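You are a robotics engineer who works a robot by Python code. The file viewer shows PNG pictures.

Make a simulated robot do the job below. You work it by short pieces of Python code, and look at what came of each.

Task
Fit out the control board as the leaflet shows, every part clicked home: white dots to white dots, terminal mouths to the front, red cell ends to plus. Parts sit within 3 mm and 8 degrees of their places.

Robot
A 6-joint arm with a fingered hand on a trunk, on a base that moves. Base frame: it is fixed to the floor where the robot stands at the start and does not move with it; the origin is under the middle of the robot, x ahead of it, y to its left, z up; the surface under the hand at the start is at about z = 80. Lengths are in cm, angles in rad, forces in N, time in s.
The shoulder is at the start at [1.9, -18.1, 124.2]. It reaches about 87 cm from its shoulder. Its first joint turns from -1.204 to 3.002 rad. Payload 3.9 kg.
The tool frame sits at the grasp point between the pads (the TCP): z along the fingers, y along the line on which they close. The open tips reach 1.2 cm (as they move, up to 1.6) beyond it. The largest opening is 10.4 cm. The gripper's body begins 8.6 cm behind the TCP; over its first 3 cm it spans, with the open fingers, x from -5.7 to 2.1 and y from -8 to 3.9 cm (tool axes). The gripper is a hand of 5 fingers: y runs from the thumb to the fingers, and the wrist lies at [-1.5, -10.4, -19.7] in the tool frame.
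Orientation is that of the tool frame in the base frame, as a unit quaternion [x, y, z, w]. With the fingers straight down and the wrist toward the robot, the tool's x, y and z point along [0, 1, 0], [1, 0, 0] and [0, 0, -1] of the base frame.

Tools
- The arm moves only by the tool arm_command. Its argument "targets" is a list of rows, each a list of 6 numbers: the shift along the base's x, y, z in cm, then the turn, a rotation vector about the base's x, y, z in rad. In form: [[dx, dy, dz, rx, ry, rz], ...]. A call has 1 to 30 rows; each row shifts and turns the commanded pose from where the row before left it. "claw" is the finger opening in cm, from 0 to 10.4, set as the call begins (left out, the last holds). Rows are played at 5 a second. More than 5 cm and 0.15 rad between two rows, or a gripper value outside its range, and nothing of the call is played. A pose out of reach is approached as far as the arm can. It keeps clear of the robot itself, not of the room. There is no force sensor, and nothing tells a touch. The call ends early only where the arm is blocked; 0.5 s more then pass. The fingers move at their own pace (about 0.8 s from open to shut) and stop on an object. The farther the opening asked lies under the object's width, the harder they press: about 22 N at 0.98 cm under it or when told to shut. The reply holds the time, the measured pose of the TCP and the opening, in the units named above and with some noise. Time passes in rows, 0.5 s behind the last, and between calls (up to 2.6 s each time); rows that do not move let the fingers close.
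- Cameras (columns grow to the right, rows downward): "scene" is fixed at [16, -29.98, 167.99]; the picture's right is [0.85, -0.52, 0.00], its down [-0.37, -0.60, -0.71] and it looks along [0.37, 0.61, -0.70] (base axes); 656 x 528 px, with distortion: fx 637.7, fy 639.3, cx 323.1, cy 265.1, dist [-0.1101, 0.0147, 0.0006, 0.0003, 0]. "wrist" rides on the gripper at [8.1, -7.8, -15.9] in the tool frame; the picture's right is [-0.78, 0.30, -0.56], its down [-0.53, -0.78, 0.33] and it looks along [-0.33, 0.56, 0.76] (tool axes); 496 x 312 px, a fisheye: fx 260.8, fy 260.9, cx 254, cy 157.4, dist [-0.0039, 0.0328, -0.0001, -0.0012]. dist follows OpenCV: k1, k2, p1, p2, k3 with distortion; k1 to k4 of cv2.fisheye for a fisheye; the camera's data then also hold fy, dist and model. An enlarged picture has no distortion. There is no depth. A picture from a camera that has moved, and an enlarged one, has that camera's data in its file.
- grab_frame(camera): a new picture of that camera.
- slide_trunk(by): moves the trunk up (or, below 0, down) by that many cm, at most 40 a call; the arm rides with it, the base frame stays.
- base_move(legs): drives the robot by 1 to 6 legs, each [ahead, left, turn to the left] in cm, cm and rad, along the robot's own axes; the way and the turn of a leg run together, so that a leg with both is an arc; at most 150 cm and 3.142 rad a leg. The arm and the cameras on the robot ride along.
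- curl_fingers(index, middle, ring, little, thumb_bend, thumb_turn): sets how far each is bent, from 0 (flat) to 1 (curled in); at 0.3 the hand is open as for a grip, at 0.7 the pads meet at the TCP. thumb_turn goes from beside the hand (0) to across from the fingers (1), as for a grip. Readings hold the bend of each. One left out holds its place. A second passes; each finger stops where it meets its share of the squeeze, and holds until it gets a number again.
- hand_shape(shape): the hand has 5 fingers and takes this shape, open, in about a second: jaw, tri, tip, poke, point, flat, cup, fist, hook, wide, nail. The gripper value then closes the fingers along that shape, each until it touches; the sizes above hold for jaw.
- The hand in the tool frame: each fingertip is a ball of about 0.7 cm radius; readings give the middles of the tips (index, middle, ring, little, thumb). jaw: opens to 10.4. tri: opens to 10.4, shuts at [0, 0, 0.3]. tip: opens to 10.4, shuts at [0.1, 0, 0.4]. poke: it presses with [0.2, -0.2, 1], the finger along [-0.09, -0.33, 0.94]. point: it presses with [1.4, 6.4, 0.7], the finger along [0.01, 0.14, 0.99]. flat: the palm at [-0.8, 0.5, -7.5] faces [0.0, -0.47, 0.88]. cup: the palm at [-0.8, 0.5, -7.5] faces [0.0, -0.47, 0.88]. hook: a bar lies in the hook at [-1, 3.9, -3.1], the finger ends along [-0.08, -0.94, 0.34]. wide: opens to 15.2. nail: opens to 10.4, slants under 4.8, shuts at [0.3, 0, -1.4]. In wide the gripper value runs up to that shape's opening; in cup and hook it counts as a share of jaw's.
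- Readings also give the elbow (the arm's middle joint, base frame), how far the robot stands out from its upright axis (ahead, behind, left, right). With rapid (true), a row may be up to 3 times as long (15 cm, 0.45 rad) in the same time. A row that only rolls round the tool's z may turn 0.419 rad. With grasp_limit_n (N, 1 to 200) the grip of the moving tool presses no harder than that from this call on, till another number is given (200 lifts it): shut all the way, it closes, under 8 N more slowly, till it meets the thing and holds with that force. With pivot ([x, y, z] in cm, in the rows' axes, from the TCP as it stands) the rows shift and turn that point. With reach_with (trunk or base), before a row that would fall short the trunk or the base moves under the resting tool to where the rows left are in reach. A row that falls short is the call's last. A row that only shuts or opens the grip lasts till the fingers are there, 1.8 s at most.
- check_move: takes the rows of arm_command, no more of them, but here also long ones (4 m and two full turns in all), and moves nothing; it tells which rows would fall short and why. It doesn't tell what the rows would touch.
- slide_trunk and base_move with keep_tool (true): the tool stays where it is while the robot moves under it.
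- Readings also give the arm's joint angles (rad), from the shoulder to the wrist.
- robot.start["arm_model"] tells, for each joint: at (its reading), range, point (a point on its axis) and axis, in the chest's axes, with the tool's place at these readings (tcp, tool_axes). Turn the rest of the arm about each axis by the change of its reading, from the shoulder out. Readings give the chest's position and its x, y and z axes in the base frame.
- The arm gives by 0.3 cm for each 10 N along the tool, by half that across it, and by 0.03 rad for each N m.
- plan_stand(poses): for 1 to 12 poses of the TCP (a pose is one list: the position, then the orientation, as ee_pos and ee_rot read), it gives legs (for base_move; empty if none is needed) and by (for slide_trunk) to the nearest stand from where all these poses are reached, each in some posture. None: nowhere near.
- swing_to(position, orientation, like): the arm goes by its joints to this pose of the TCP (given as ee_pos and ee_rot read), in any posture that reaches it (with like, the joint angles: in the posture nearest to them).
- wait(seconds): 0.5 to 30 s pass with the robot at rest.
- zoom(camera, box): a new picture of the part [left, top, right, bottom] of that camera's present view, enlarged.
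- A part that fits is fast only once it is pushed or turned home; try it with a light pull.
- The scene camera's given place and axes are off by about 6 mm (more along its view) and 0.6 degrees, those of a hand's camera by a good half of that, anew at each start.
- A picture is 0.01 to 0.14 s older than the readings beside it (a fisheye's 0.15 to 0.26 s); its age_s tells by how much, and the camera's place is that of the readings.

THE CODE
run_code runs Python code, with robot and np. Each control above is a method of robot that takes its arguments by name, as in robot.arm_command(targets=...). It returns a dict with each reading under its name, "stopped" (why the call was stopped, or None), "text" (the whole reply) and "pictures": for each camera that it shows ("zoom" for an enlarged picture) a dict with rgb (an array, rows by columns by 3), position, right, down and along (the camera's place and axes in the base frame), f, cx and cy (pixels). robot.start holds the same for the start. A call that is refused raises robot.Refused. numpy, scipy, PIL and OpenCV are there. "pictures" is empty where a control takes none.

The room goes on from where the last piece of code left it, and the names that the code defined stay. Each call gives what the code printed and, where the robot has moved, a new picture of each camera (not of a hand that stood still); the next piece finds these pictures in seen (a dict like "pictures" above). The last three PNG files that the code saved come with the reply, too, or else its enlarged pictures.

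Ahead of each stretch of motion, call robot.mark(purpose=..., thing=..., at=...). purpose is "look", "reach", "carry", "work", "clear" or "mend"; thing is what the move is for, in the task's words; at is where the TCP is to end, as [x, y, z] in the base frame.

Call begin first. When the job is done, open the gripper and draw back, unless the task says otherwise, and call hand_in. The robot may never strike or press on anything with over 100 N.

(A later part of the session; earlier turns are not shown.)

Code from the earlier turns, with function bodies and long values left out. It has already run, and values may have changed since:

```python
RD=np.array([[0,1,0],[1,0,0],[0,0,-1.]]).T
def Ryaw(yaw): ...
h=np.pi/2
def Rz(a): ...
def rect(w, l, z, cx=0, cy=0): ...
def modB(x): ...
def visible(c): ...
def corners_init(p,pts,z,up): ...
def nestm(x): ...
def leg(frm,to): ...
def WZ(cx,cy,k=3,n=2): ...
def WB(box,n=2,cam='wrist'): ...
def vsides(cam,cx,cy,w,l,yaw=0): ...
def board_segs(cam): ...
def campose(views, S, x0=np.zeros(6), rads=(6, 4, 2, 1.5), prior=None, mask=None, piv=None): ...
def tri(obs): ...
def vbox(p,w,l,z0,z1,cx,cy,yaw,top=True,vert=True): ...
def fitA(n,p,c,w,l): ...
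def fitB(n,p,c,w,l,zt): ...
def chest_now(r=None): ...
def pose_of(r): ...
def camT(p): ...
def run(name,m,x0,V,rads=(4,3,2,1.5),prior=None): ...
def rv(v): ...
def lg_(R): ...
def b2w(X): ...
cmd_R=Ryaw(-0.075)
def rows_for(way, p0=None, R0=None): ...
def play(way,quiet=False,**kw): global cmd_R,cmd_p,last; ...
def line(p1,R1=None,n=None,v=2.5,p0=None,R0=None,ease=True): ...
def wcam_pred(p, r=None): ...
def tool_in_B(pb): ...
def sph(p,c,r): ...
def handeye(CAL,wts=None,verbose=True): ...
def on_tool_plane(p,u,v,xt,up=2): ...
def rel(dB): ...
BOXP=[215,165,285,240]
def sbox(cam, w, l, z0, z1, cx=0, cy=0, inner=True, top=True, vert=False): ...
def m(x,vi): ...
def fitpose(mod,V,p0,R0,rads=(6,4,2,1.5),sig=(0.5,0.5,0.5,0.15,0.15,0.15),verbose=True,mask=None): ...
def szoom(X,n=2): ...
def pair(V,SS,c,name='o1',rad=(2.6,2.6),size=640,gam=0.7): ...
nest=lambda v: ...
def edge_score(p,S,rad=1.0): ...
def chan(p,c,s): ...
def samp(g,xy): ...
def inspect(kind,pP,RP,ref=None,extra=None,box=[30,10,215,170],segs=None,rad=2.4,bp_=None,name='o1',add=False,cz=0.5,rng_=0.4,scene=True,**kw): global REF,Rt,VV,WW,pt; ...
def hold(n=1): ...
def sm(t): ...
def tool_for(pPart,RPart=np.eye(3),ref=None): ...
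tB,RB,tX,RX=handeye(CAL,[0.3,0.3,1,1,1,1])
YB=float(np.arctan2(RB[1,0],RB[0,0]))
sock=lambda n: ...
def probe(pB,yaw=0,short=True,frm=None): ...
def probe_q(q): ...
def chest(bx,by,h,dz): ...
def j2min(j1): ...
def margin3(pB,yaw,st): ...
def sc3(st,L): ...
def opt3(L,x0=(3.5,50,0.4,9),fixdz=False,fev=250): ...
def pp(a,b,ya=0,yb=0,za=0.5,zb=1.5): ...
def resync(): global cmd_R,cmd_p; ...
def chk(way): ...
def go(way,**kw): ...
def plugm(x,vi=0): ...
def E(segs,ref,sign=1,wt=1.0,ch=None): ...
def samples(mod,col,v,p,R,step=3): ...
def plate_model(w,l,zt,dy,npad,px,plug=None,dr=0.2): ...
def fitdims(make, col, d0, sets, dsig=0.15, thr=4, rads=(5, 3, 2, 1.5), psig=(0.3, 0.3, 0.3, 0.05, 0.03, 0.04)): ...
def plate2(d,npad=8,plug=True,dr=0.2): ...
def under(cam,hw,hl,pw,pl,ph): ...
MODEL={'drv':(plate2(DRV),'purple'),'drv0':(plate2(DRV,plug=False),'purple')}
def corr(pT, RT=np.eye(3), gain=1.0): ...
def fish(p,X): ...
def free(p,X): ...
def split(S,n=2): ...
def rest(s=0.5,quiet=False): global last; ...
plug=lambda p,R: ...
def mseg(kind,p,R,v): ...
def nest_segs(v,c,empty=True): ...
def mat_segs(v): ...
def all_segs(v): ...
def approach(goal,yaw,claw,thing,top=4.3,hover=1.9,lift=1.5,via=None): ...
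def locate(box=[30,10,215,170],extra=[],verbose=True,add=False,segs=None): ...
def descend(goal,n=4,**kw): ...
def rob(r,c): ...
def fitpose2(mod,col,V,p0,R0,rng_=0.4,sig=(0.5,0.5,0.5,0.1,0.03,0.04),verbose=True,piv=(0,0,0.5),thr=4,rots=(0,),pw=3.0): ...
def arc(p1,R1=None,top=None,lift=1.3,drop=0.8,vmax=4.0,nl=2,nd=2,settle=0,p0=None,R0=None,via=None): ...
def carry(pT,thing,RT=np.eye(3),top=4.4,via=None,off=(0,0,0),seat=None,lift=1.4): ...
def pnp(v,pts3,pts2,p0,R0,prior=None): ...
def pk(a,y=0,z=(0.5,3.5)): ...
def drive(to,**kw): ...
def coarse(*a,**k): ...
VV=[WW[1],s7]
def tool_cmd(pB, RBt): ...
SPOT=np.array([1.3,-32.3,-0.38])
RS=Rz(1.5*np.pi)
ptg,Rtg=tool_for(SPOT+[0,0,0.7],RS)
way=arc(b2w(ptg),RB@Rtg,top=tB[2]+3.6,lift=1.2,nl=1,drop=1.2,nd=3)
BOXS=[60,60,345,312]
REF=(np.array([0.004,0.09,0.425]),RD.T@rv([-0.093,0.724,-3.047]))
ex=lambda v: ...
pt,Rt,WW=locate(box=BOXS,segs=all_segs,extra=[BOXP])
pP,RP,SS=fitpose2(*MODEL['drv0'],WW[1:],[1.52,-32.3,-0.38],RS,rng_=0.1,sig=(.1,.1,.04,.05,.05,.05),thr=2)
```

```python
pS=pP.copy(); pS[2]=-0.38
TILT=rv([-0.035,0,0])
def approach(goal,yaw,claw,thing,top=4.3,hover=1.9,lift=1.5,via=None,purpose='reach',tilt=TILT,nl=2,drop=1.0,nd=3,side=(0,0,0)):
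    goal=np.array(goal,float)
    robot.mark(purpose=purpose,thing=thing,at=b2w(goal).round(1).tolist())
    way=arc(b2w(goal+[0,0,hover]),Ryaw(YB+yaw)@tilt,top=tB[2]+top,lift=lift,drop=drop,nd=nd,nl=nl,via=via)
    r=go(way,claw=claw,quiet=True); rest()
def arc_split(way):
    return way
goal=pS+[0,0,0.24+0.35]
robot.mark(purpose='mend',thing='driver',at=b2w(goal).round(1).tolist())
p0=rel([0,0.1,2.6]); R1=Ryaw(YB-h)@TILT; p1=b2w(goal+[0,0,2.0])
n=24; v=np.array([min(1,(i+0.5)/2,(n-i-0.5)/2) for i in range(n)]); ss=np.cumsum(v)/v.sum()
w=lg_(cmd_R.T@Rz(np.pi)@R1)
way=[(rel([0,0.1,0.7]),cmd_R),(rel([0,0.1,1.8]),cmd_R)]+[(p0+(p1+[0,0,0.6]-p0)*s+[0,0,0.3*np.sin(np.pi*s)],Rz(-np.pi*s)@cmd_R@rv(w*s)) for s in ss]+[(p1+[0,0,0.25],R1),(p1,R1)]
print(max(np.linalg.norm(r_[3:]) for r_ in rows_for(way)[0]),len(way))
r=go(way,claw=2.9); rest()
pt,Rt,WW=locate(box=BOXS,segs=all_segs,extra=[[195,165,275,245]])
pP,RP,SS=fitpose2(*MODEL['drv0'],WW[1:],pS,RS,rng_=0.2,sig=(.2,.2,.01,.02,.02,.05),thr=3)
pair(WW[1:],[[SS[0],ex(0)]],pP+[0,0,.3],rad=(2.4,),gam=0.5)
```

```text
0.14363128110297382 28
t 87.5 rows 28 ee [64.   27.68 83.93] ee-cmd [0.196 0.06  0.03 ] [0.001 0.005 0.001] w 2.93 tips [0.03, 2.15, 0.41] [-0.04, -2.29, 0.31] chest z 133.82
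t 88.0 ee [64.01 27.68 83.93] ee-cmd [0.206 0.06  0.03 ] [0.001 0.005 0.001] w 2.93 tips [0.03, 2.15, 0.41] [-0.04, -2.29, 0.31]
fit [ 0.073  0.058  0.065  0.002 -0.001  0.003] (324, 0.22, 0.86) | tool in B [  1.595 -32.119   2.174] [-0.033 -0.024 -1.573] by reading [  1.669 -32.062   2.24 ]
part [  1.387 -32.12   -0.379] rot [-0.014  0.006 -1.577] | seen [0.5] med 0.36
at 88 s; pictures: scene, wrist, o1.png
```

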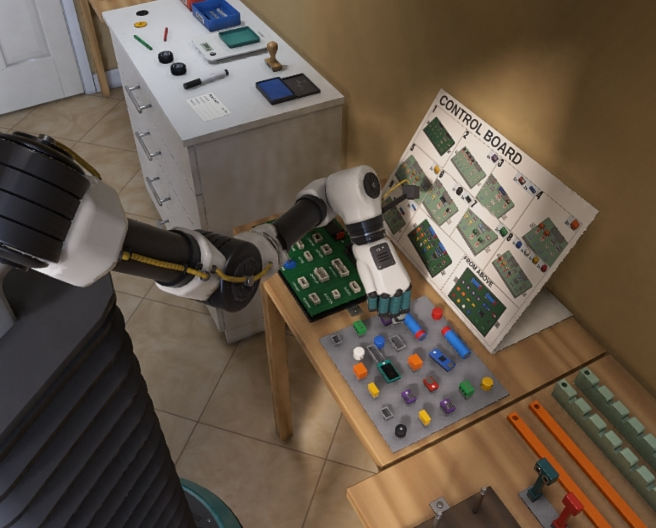

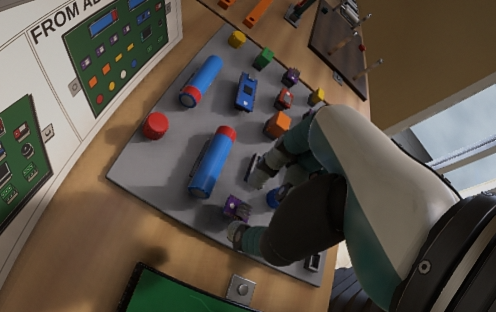

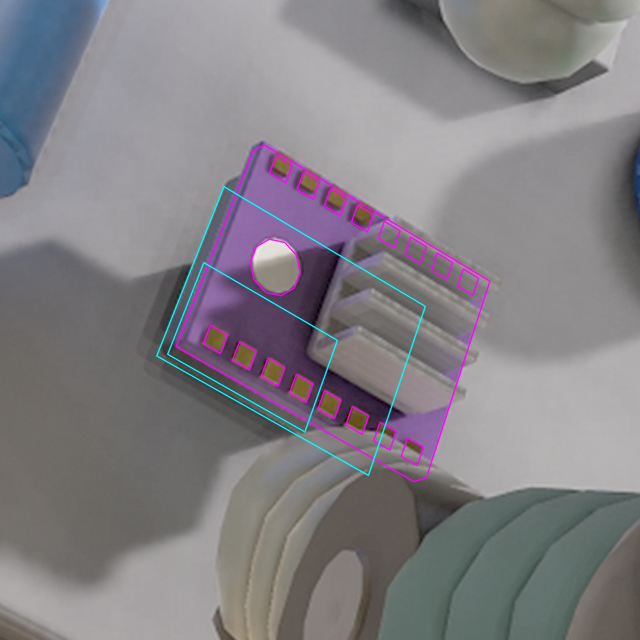

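```python
def descend(goal,n=4,**kw):
    d=np.array(goal)-pt; way=[]
    for i in range(1,n+1):
        t=i/n; way.append((rel([d[0]*min(1,t*2),d[1]*min(1,t*2),d[2]*(0.5*t+0.5*sm(t))]),cmd_R))
    return go(way+[way[-1]],**kw)
def tipsin(): print('tips in part',[(RP.T@(pt+Rt@np.array(last['fingertips'][i])-pP)).round(2).tolist() for i in(0,4)],'w',last['width'])
goal=pP+[0,0,0.24+0.35]
r=descend(goal,claw=2.5)
r=play(hold(1),claw=0,grasp_limit_n=4); rest()
pP,RP=inspect('drv0',pP+[0,0,0.15],RP,box=BOXS,segs=all_segs,rng_=0.2,scene=False,rad=2.6,sig=(.1,.1,.1,.04,.04,.03),thr=3); tipsin()
```

```text
t 89.4 rows 5 ee [63.76 27.72 81.81] ee-cmd [ 0.164  0.084 -0.127] [ 0.003  0.005 -0.001] w 2.65 tips [-0.01, 1.88, 0.34] [-0.01, -2.07, 0.31] chest z 133.82
t 90.6 rows 1 ee [63.75 27.72 81.8 ] ee-cmd [ 0.154  0.084 -0.137] [ 0.003  0.005 -0.001] w 1.49 tips [0.13, 1.32, 0.37] [0.01, -1.41, 0.32] chest z 133.82
t 91.1 ee [63.75 27.71 81.81] ee-cmd [ 0.154  0.074 -0.127] [ 0.003  0.005 -0.001] w 1.49 tips [0.13, 1.29, 0.33] [0.01, -1.41, 0.32]
fit [ 0.058  0.003 -0.069  0.003 -0.001  0.002] (323, 0.25, 0.86) | tool in B [  1.35  -32.055   0.189] [-0.032 -0.024 -1.574] by reading [  1.408 -32.052   0.12 ]
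part [  1.438 -32.074  -0.198] rot [-0.031  0.019 -1.568] | seen [0.5] med 0.42
in tool [0.09  0.006 0.386] [-0.027  0.028  0.007]
tips in part [[1.28, 0.03, 0.09], [-1.42, -0.07, 0.02]] w 1.49
at 91 s; pictures: scene, wrist, o1.png
```

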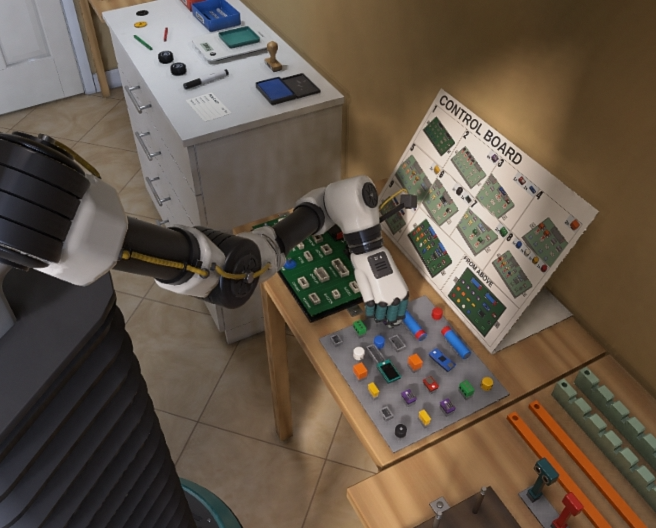

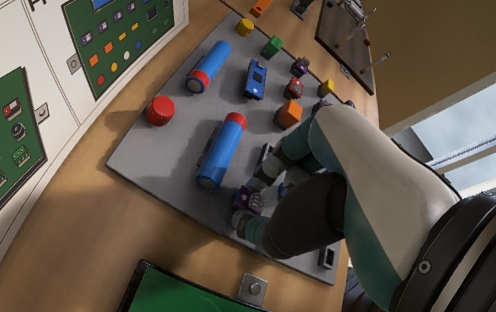

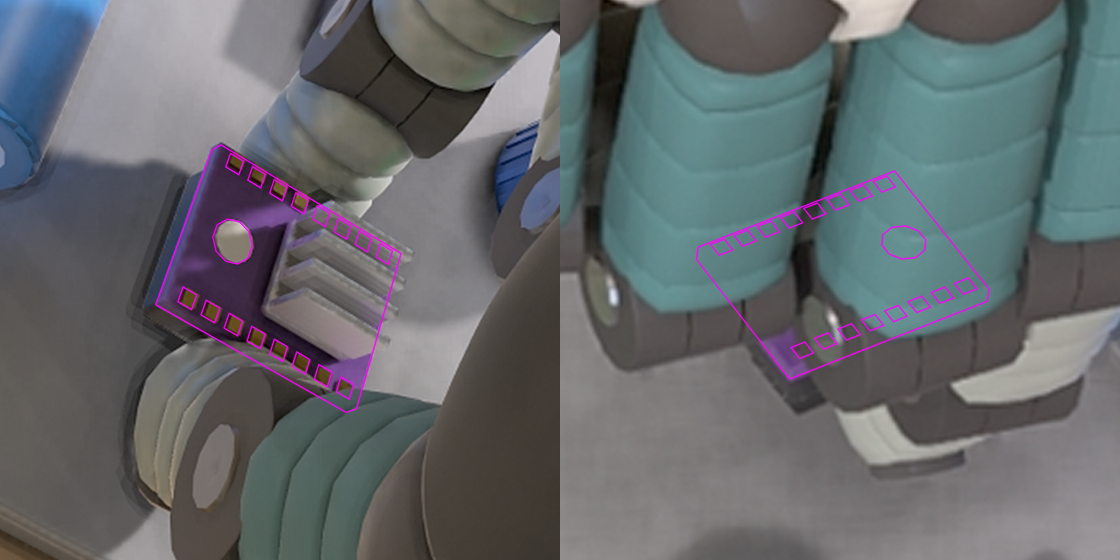

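```python
REF=(REF[0],RD.T@rv([-0.01,0.03,0.005]))
carry([0,-3.8,1.95],'driver',off=(-0.3,-0.05,0),top=4.0)
BOXB=[150,140,345,312]
pP,RP=inspect('drv',None,None,ref=REF,box=BOXB,extra=sock('drv2'),rad=2.4,cz=-0.1,rng_=0.2,sig=(.3,.3,.3,.03,.03,.04)); tipsin()
```

```text
t 95.6 ee [64.2 56.  84. ] ee-cmd [ 0.013  0.133 -0.033] [ 0.001  0.003 -0.002] w 1.51 tips [0.14, 1.33, 0.4] [0.0, -1.3, 0.3]
fit [-0.22  -0.041  0.004 -0.002 -0.001 -0.001] (657, 0.19, 0.99) | tool in B [-0.095 -3.77   2.298] [ 0.013 -0.026 -0.006] by reading [-0.315 -3.811  2.302]
part [-0.035 -3.655  1.979] rot [ 0.001  0.018 -0.003] | seen [0.55, 0.5, 0.69] med 0.47
in tool [0.111 0.051 0.322] [-0.012  0.044  0.003]
tips in part [[1.28, 0.03, -0.02], [-1.35, -0.11, -0.04]] w 1.51
at 96 s; pictures: scene, wrist, o1.png
```

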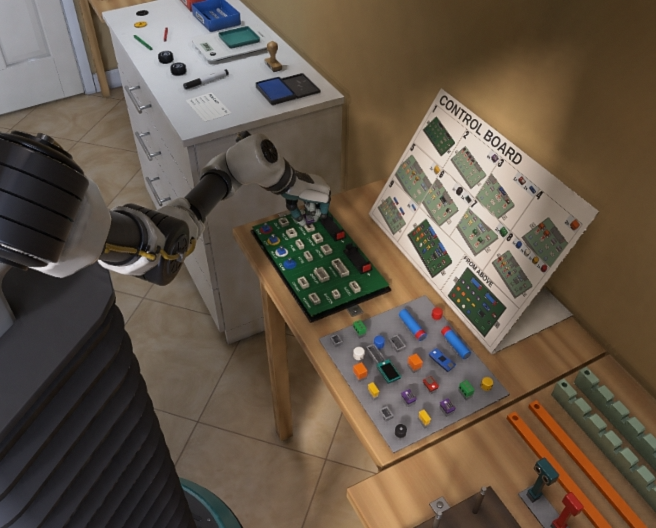

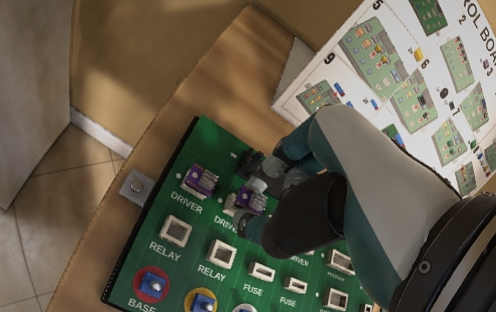

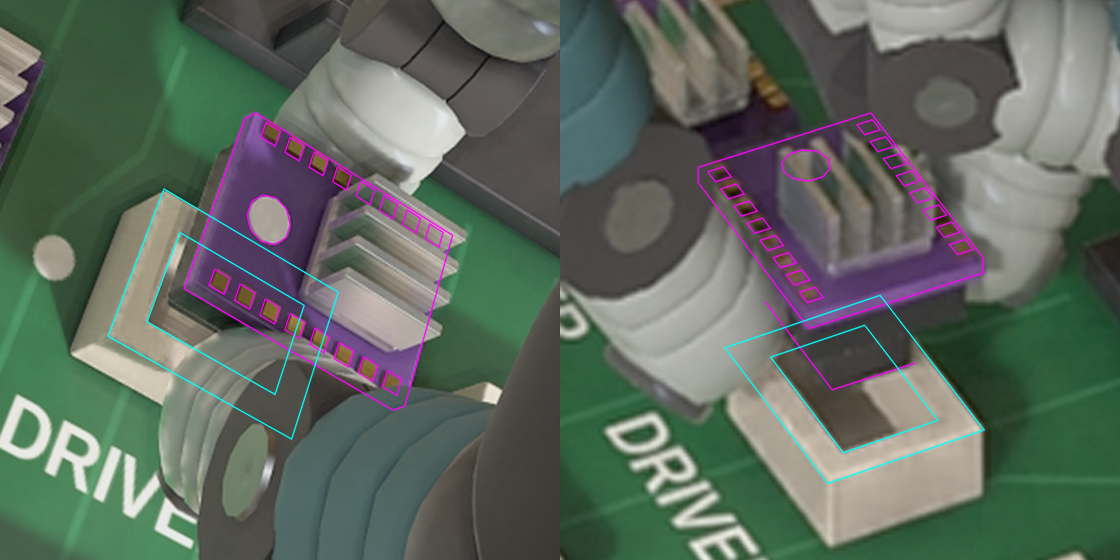

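```python
def nudge(tgt,dz,plug=0.7,rot=False,n=2,**kw):
    tip=pP+RP@[0,0,-plug*0.7]; d=np.array([tgt[0]-tip[0],tgt[1]-tip[1],0]); R1=cmd_R
    if rot:
        w=lg_(RP.T)*np.array(rot); R1=rv(RB@w)@cmd_R; d=d-np.cross(w,tip-pt)*[1,1,0]
    way=[(rel(d+[0,0,dz*i/n]),R1) for i in range(1,n+1)]
    r=go(way,quiet=True,**kw); rest()
nudge([0,-3.8],-0.38)
pP,RP=inspect('drv',None,None,ref=REF,box=BOXB,extra=sock('drv2'),rad=2.0,cz=-0.1,rng_=0.1,sig=(.2,.2,.2,.03,.03,.04)); tipsin()
```

```text
t 96.9 ee [64.2  55.91 83.56] ee-cmd [-0.019  0.191 -0.093] [ 0.001  0.003 -0.002] w 1.4 tips [0.14, 1.33, 0.4] [0.13, -1.33, 0.19]
fit [-0.195  0.003 -0.015 -0.002 -0.001 -0.001] (637, 0.19, 0.99) | tool in B [-0.113 -3.904  1.876] [ 0.013 -0.026 -0.006] by reading [-0.308 -3.9    1.862]
part [-0.076 -3.75   1.537] rot [ 0.007  0.031 -0.011] | seen [0.55, 0.5, 0.85] med 0.42
in tool [0.15  0.027 0.342] [-0.006  0.057 -0.006]
tips in part [[1.3, -0.0, 0.02], [-1.36, -0.03, 0.08]] w 1.4
at 97 s; pictures: scene, wrist, o1.png
```

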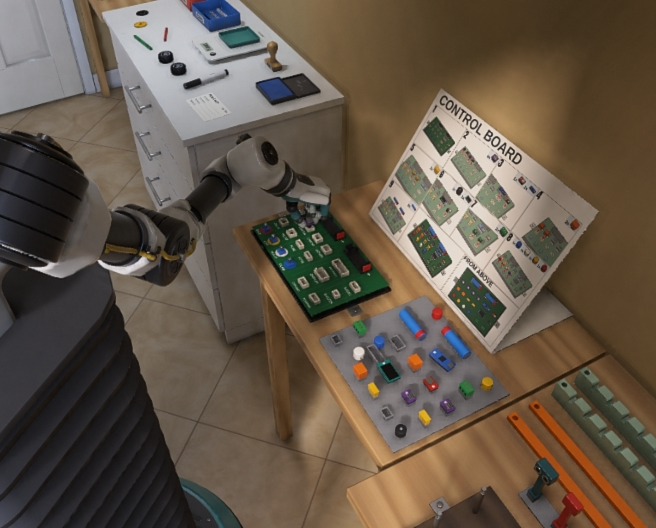

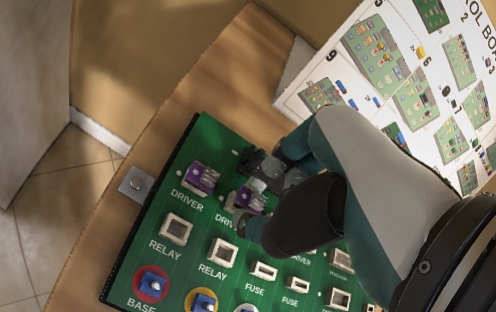

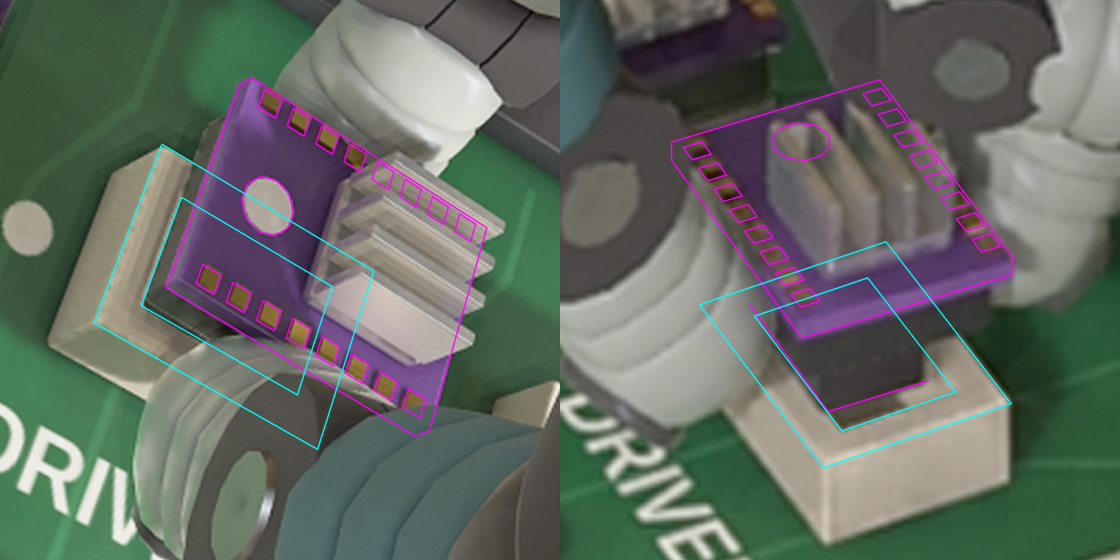

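```python
p_old=pP.copy(); q_old=np.array(last['joint angles'])
r=go([(rel([0.12,-0.055,-0.04]),cmd_R)],quiet=True); rest()
pP,RP=inspect('drv',None,None,ref=REF,box=BOXB,extra=sock('drv2'),rad=2.0,cz=-0.1,rng_=0.1,sig=(.2,.2,.2,.03,.03,.04)); print('moved',pP-p_old,np.array(last['joint angles'])-q_old,'tip',pP+RP@[0,0,-0.7])
```

```text
t 98.0 ee [64.42 55.81 83.69] ee-cmd [0.085 0.155 0.077] [ 0.001  0.003 -0.002] w 1.4 tips [0.14, 1.33, 0.4] [0.13, -1.33, 0.19]
fit [-0.139  0.062  0.101 -0.002 -0.001 -0.001] (667, 0.19, 0.99) | tool in B [ 0.058 -4.045  1.891] [ 0.013 -0.026 -0.006] by reading [-0.081 -3.983  1.992]
part [ 0.088 -3.887  1.559] rot [ 0.008  0.033 -0.012] | seen [0.55, 0.5, 0.5] med 0.44
in tool [0.154 0.021 0.335] [-0.005  0.059 -0.006]
moved [ 0.164 -0.137  0.022] [ 0.002  0.004  0.     0.     0.005  0.    -0.002] tip [ 0.065 -3.881  0.859]
at 98 s; pictures: scene, wrist, o1.png
```

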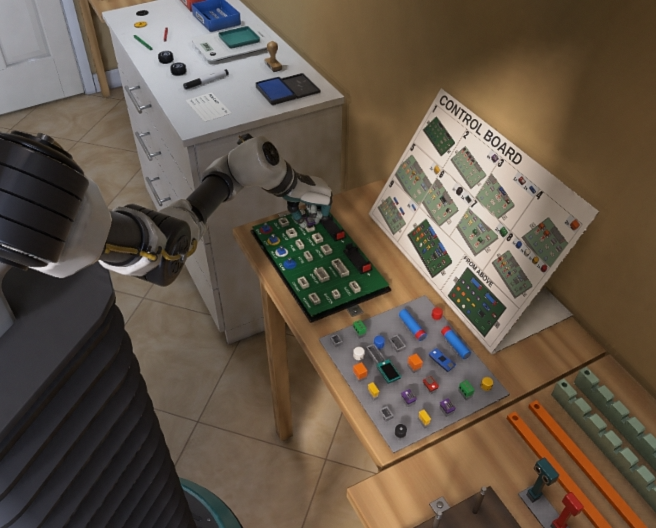

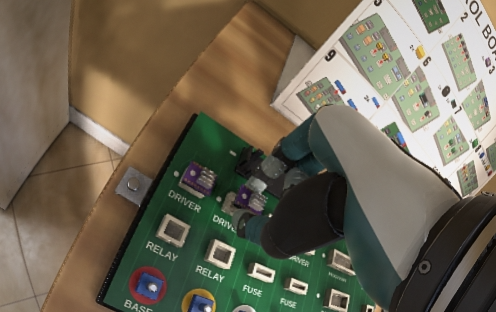

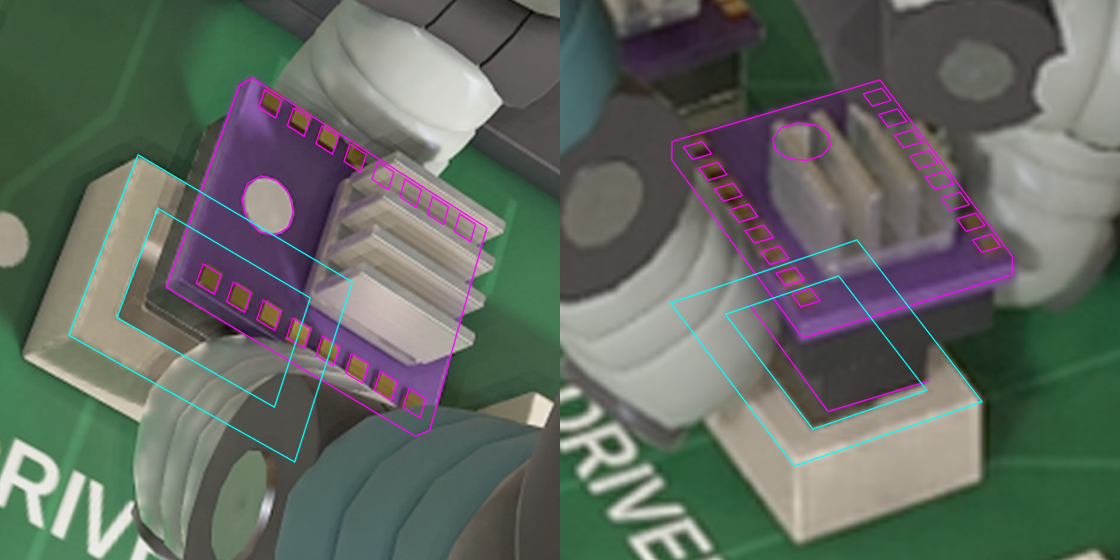

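```python
p_old=pP.copy(); q_old=np.array(last['joint angles'])
r=go([(rel([-0.01,0.04,-0.1]),cmd_R),(rel([-0.01,0.04,-0.2]),cmd_R)],quiet=True); rest()
pP,RP=inspect('drv0',None,None,ref=REF,box=BOXB,extra=sock('drv2'),rad=2.0,cz=-0.1,rng_=0.2,sig=(.2,.2,.2,.05,.05,.04)); print('moved',pP-p_old,np.array(last['joint angles'])-q_old,'tip',pP+RP@[0,0,-0.7]); tipsin()
```

```text
t 99.2 ee [64.36 55.75 83.48] ee-cmd [0.032 0.055 0.067] [ 0.001  0.003 -0.002] w 1.36 tips [0.14, 1.33, 0.4] [-0.03, -1.42, 0.31]
fit [-0.238 -0.073  0.083 -0.002 -0.001 -0.001] (653, 0.2, 0.99) | tool in B [ 0.102 -3.974  1.699] [ 0.013 -0.026 -0.006] by reading [-0.136 -4.048  1.782]
part [ 0.081 -3.864  1.397] rot [-0.042  0.031  0.032] | seen [0.56, 0.49] med 0.42
in tool [ 0.106 -0.029  0.302] [-0.054  0.057  0.039]
moved [-0.007  0.023 -0.161] [ 0.005  0.001  0.    -0.016 -0.003  0.009  0.009] tip [ 0.06  -3.894  0.698]
tips in part [[1.36, -0.02, -0.02], [-1.39, -0.08, -0.09]] w 1.36
at 99 s; pictures: scene, wrist, o1.png
```

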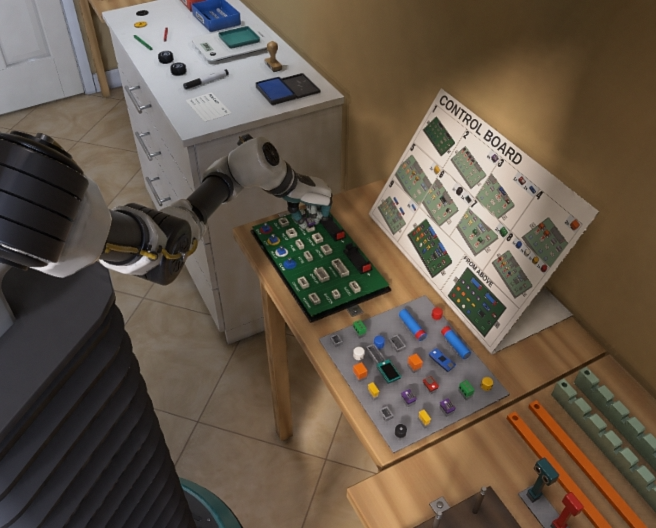

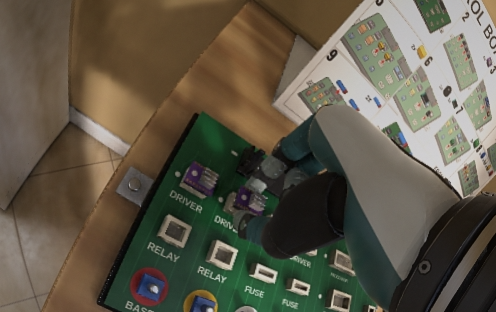

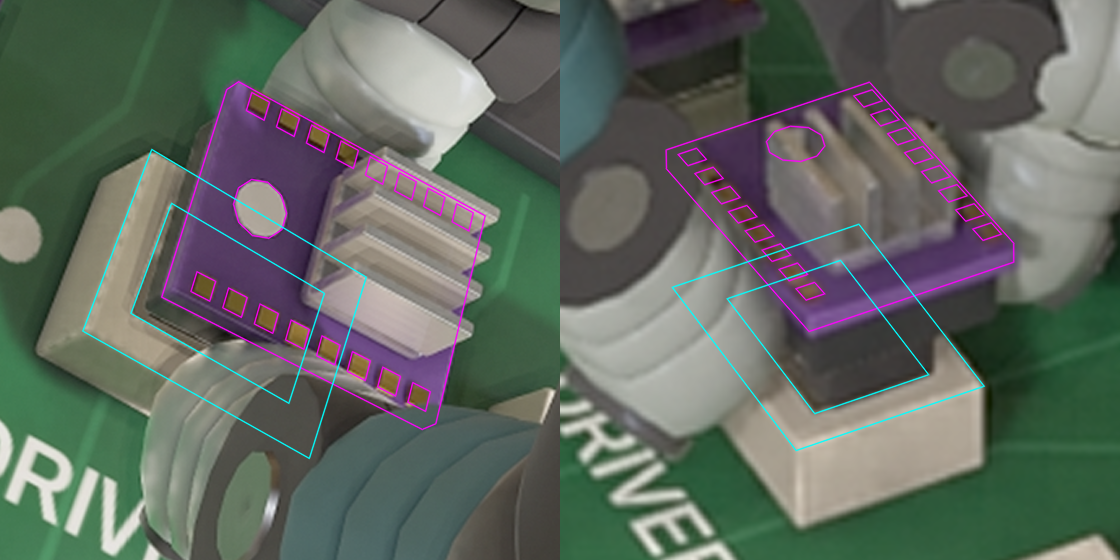

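```python
p_old=pP.copy()
r=go([(rel([-0.05,0.07,0]),cmd_R),(rel([-0.10,0.14,-0.04]),cmd_R)],quiet=True); rest()
pP,RP=inspect('drv0',None,None,ref=REF,box=BOXB,extra=sock('drv2'),rad=2.0,cz=-0.1,rng_=0.2,sig=(.2,.2,.2,.05,.05,.04)); print('moved',pP-p_old,'tip',pP+RP@[0,0,-0.7]); tipsin()
```

```text
t 100.5 ee [64.35 55.91 83.4 ] ee-cmd [0.111 0.067 0.027] [ 0.001  0.003 -0.002] w 1.32 tips [0.14, 1.33, 0.4] [-0.03, -1.42, 0.31]
fit [-0.196 -0.105  0.14  -0.002 -0.001 -0.   ] (620, 0.2, 0.99) | tool in B [ 0.037 -3.784  1.561] [ 0.012 -0.026 -0.006] by reading [-0.158 -3.889  1.702]
part [ 0.039 -3.707  1.236] rot [-0.148  0.009  0.024] | seen [0.62, 0.39] med 0.41
in tool [ 0.073 -0.007  0.326] [-0.16   0.034  0.032]
moved [-0.042  0.157 -0.161] tip [ 0.034 -3.81   0.544]
tips in part [[1.34, 0.03, -0.02], [-1.41, -0.06, -0.04]] w 1.32
at 101 s; pictures: scene, wrist, o1.png
```

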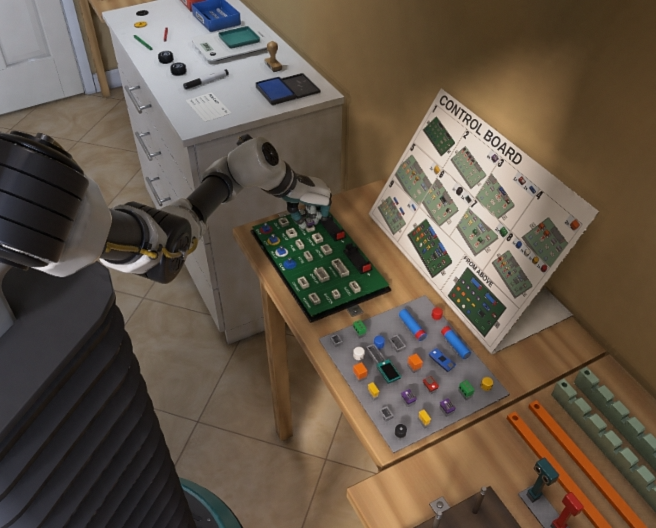

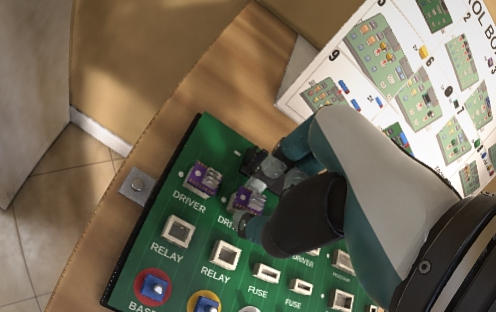

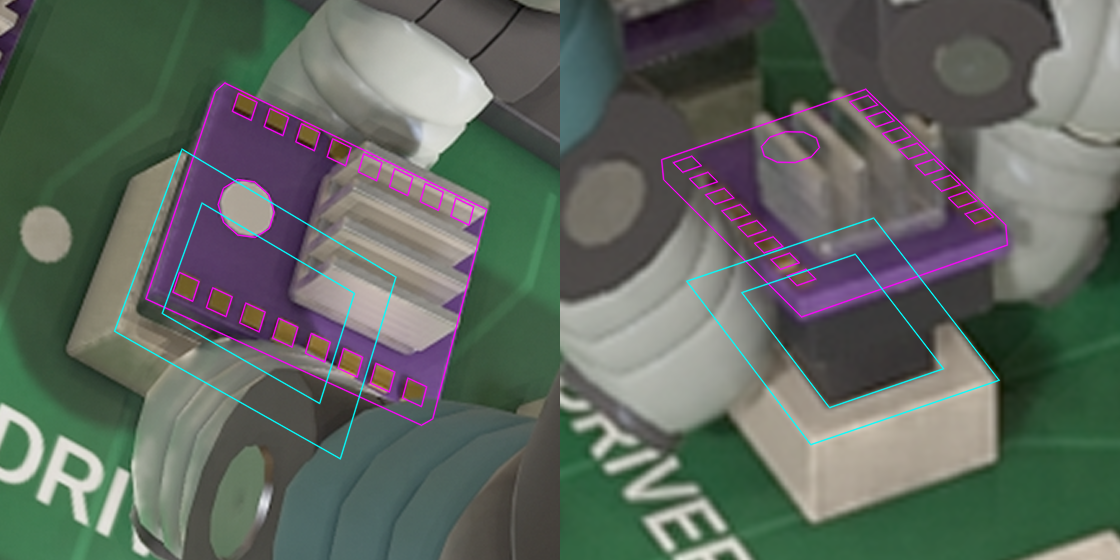

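```python
robot.mark(purpose='work',thing='driver',at=b2w([0,-3.8,1.1]).round(1).tolist())
p_old=pP.copy()
r=go([(rel([-0.02,-0.07,-0.17]),cmd_R),(rel([-0.02,-0.09,-0.36]),cmd_R),(rel([-0.02,-0.09,-0.52]),cmd_R)],quiet=True); rest()
pP,RP=inspect('drv0',np.array([0,-3.8,0.9]),np.eye(3),box=BOXB,extra=sock('drv2'),rad=2.0,cz=0.1,rng_=0.3,sig=(.2,.2,.3,.1,.05,.04)); print('moved',pP-p_old); tipsin()
```

```text
t 102.1 ee [64.31 55.96 82.97] ee-cmd [0.098 0.206 0.117] [ 0.001  0.003 -0.002] w 1.33 tips [0.14, 1.33, 0.4] [0.1, -1.42, 0.28]
fit [-0.17   0.061  0.118 -0.002 -0.001 -0.001] (596, 0.2, 0.99) | tool in B [-0.032 -3.903  1.154] [ 0.013 -0.026 -0.006] by reading [-0.202 -3.842  1.272]
part [-0.01  -3.764  0.862] rot [-0.044 -0.001 -0.003] | seen [0.57, 0.45] med 0.4
in tool [0.135 0.013 0.294] [-0.057  0.025  0.003]
moved [-0.049 -0.057 -0.374]
tips in part [[1.32, 0.01, -0.07], [-1.43, -0.03, -0.02]] w 1.33
at 102 s; pictures: scene, wrist, o1.png
```

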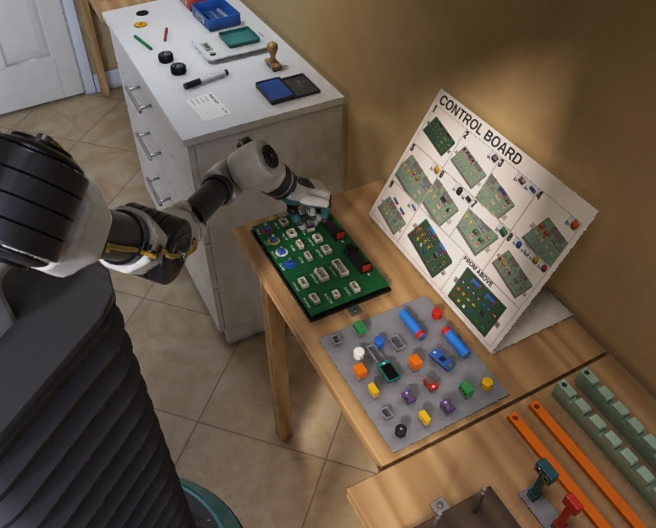

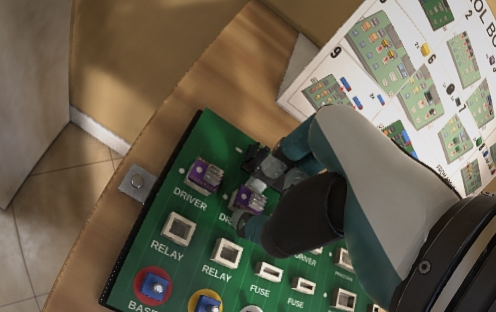

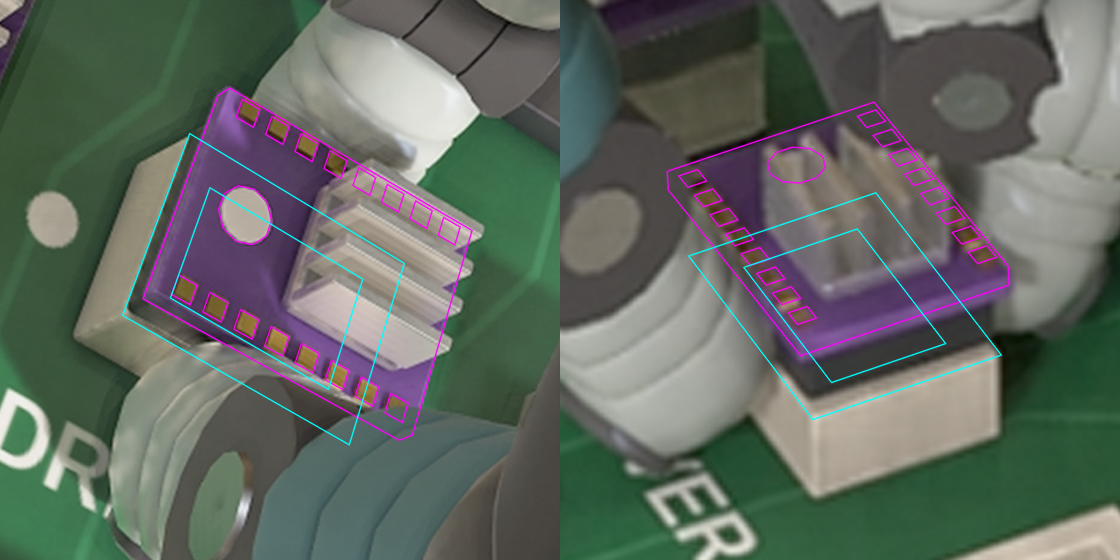

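```python
r=go([(rel([0,0,-0.1]),cmd_R),(rel([0,0,-0.22]),cmd_R)],quiet=True,claw=0,grasp_limit_n=8); rest()
pP,RP=inspect('drv0',np.array([0,-3.8,0.83]),np.eye(3),box=BOXB,extra=sock('drv2'),rad=2.0,cz=0.1,rng_=0.2,sig=(.2,.2,.3,.1,.05,.04)); tipsin()
p_,R_,SS=fitpose2(*MODEL['drv0'],[WB_ for WB_ in [WW[0]]],np.array([0,0,0.81]),np.eye(3),rng_=0,sig=(.2,.2,.01,.01,.01,.04))
```

```text
t 103.5 ee [64.42 55.93 82.77] ee-cmd [0.208 0.175 0.137] [ 0.001  0.003 -0.002] w 1.44 tips [0.26, 1.2, 0.29] [0.14, -1.3, 0.18]
fit [-0.08   0.036  0.03  -0.003 -0.001 -0.001] (586, 0.21, 0.98) | tool in B [-0.01  -3.9    1.041] [ 0.013 -0.026 -0.006] by reading [-0.09  -3.864  1.072]
part [-0.002 -3.769  0.822] rot [-0.022 -0.008  0.007] | seen [0.49, 0.45] med 0.48
in tool [0.128 0.001 0.222] [-0.035  0.018  0.013]
tips in part [[1.2, 0.12, -0.04], [-1.3, 0.03, 0.02]] w 1.44
part [-0.009  0.009  0.81 ] rot [-0.    -0.001 -0.003] | seen [0.77] med 0.24
at 104 s; pictures: scene, wrist, o1.png
```

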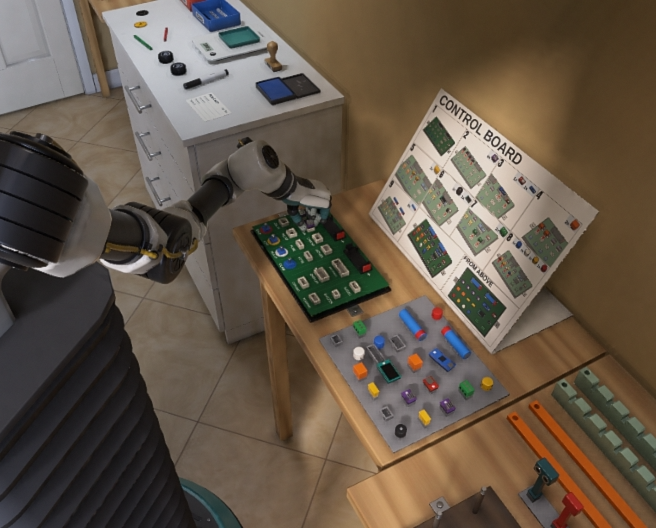

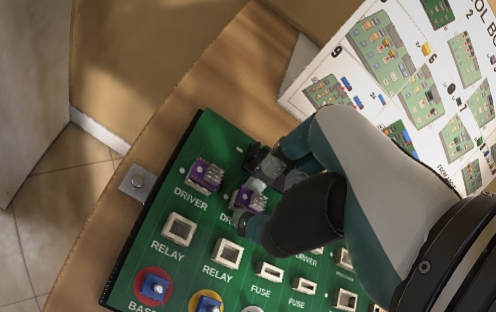

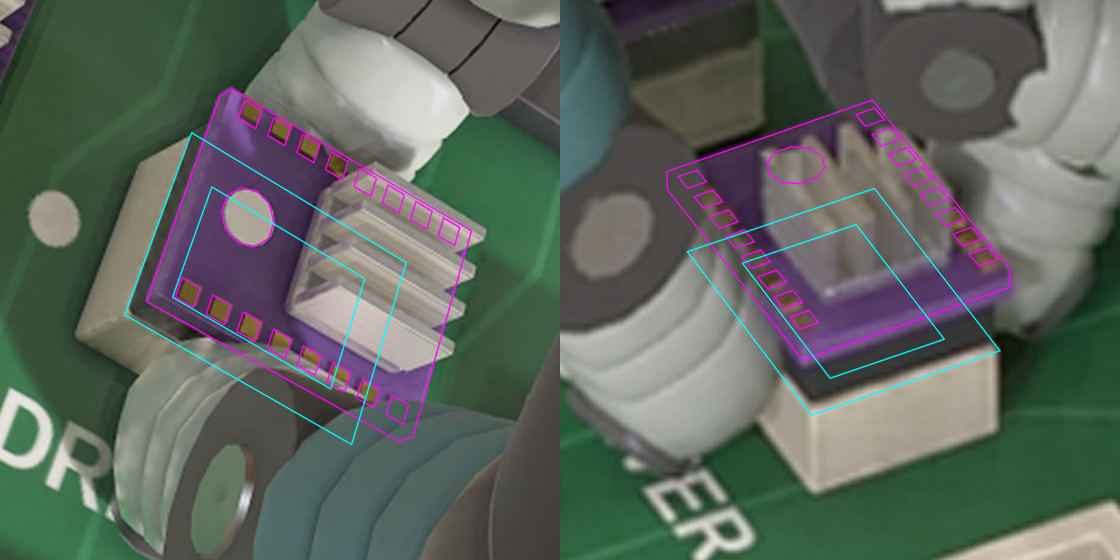

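```python
r=go([(rel([0,0,0.2]),cmd_R),(rel([0,0,0.45]),cmd_R),(rel([0,0,0.65]),cmd_R)],quiet=True,claw=0,grasp_limit_n=3); rest()
pP,RP=inspect('drv0',np.array([0,-3.8,0.95]),np.eye(3),box=BOXB,extra=sock('drv2'),rad=2.0,cz=0.1,rng_=0.3,sig=(.2,.2,.3,.1,.05,.04)); tipsin()
```

```text
t 105.1 ee [64.25 55.9  83.33] ee-cmd [0.038 0.146 0.047] [ 0.001  0.003 -0.002] w 1.33 tips [0.11, 1.22, 0.4] [0.06, -1.33, 0.35]
fit [-0.19   0.027  0.122 -0.002 -0.001 -0.001] (621, 0.19, 1.0) | tool in B [-0.067 -3.933  1.509] [ 0.013 -0.026 -0.006] by reading [-0.257 -3.907  1.632]
part [-0.013 -3.808  1.2  ] rot [ 0.01  -0.015 -0.003] | seen [0.53, 0.5] med 0.47
in tool [0.121 0.045 0.312] [-0.002  0.011  0.002]
tips in part [[1.18, -0.01, -0.08], [-1.37, -0.06, -0.05]] w 1.33
at 105 s; pictures: scene, wrist, o1.png
```

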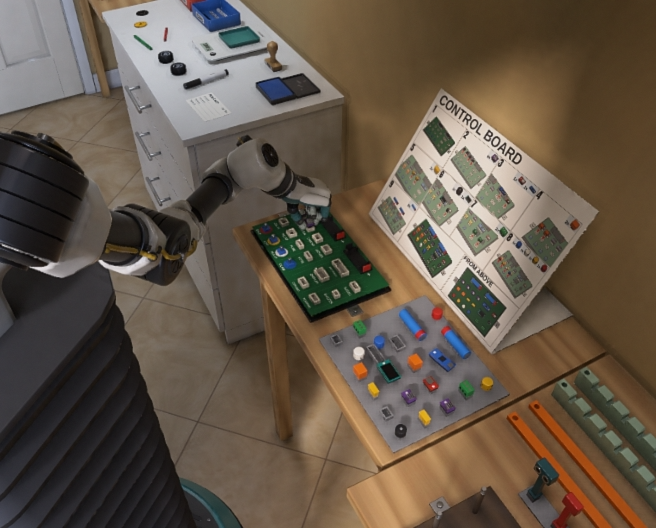

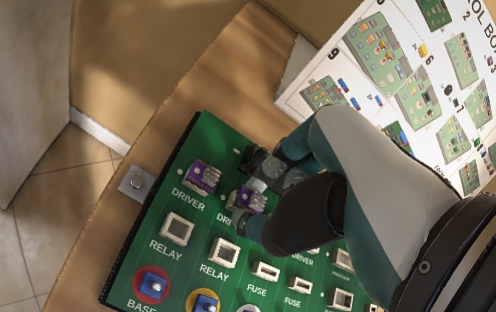

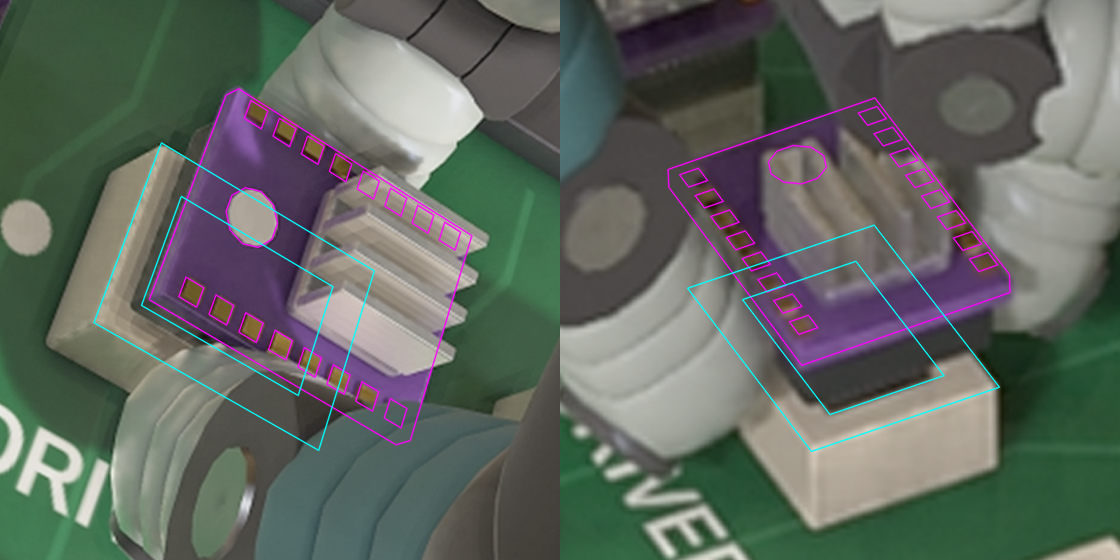

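```python
def seatfit(kind,pT,RT=np.eye(3),V=None):
    return fitpose2(*MODEL[kind],V or VV,np.array(pT,float),RT,rng_=0,sig=(.2,.2,.1,.003,.003,.05))
def press_top(c,zt,thing,opening=0.9,rel_claw=2.2,over=0.62):
    # c: middle of the part, zt: height of its top edges
    robot.mark(purpose='work',thing=thing,at=b2w([c[0],c[1],zt+0.55]).round(1).tolist())
    d=np.array([c[0]-pt[0],c[1]-pt[1],0]); z1=zt+0.35+0.72-pt[2]; 
    go([(rel([0,0,0]),cmd_R),(rel(d*0.5+[0,0,z1*0.55]),cmd_R),(rel(d+[0,0,z1]),cmd_R)],quiet=True,claw=rel_claw,grasp_limit_n=22)
    go([(rel([0,0,-over*a]),cmd_R) for a in(0.1,0.45,0.8,1.0)],quiet=True,claw=opening); rest()
press_top([0,-3.8],1.47,'driver')
pP,RP=inspect('drv0',np.array([0,-3.8,0.82]),np.eye(3),box=BOXB,extra=sock('drv2'),rad=2.0,cz=0.3,rng_=0,sig=(.2,.2,.1,.003,.003,.05)); tipsin()
```

```text
t 108.8 ee [64.43 55.96 83.91] ee-cmd [0.141 0.078 0.216] [ 0.002  0.002 -0.002] w 0.94 tips [0.13, 1.18, 0.44] [-0.03, -1.31, 0.28]
fit [-0.145 -0.042  0.072 -0.001 -0.001 -0.002] (659, 0.19, 0.99) | tool in B [ 0.063 -3.791  2.14 ] [ 0.014 -0.027 -0.005] by reading [-0.082 -3.833  2.212]
part [ 0.001 -3.785  0.794] rot [ 0.    -0.     0.008] | seen [0.34, 0.41] med 0.41
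in tool [-0.013 -0.099  1.344] [-0.013  0.027  0.013]
tips in part [[1.26, 0.11, 0.94], [-1.24, -0.02, 1.03]] w 0.94
at 109 s; pictures: scene, wrist, o1.png
```

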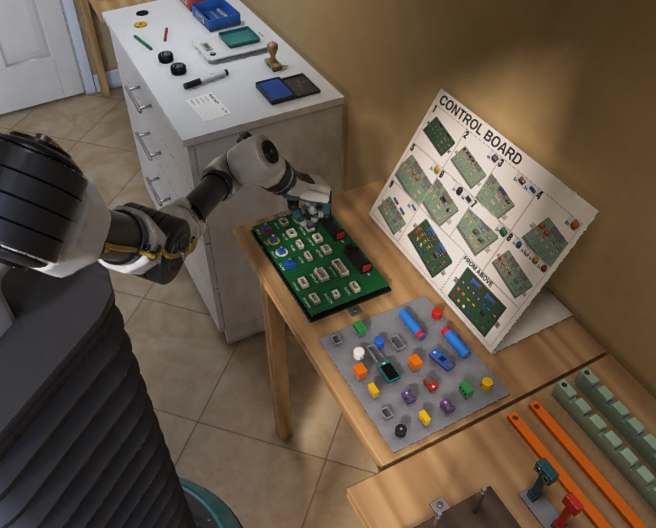

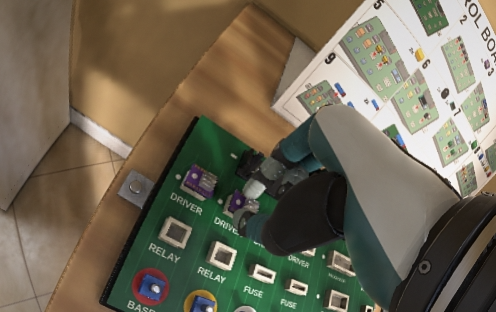

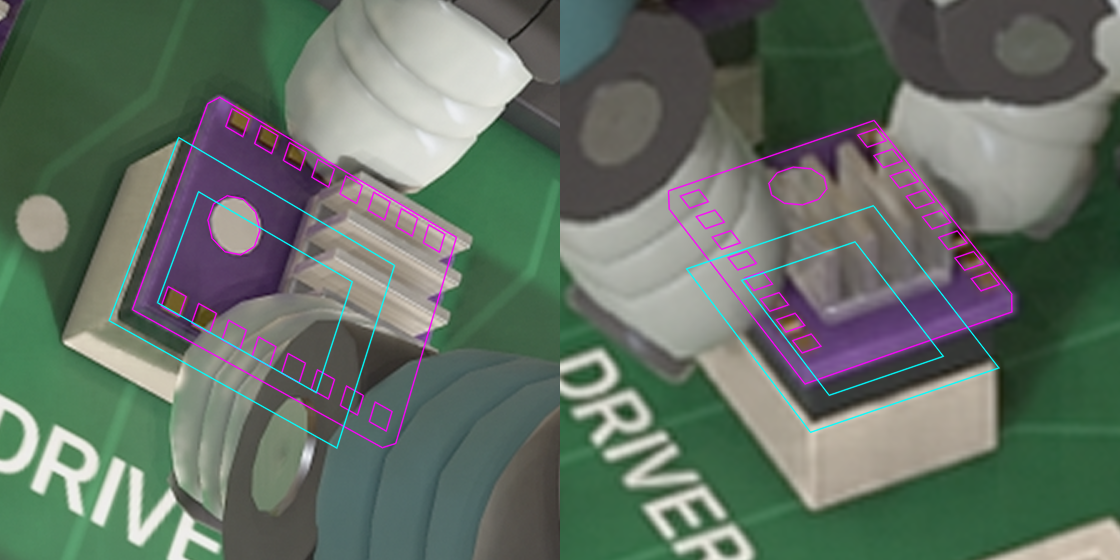

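```python
go([(rel([0,0,0.15]),cmd_R),(rel([-0.03,0,0.0]),cmd_R),(rel([-0.05,0,-0.3]),cmd_R),(rel([-0.05,0,-0.5]),cmd_R)],quiet=True,claw=2.3)
play(hold(1),claw=0,grasp_limit_n=3)
go([(rel([0,0,0.2]),cmd_R),(rel([0,0,0.45]),cmd_R)],quiet=True); rest()
pP,RP=inspect('drv0',np.array([0,-3.8,0.9]),np.eye(3),box=BOXB,extra=sock('drv2'),rad=2.0,cz=0.3,rng_=0.3,sig=(.2,.2,.3,.05,.05,.05)); tipsin()
```

```text
t 111.1 rows 1 ee [64.31 55.95 83.13] ee-cmd [ 0.071  0.064 -0.064] [ 0.001  0.003 -0.002] w 1.48 tips [0.19, 1.36, 0.39] [-0.06, -1.5, 0.18] chest z 133.77
t 112.5 ee [64.39 56.01 83.47] ee-cmd [ 0.151  0.125 -0.174] [ 0.001  0.003 -0.002] w 1.19 tips [0.08, 1.45, 0.38] [-0.06, -1.49, 0.3]
fit [-0.124  0.079 -0.001 -0.002 -0.001 -0.001] (635, 0.2, 0.99) | tool in B [-0.002 -3.865  1.773] [ 0.013 -0.026 -0.006] by reading [-0.126 -3.786  1.772]
part [ 0.009 -3.793  0.832] rot [-0.021 -0.022  0.011] | seen [0.45, 0.41] med 0.45
in tool [ 0.06  -0.013  0.942] [-0.034  0.004  0.018]
tips in part [[1.46, -0.02, 0.57], [-1.48, -0.12, 0.63]] w 1.19
at 113 s; pictures: scene, wrist, o1.png
```

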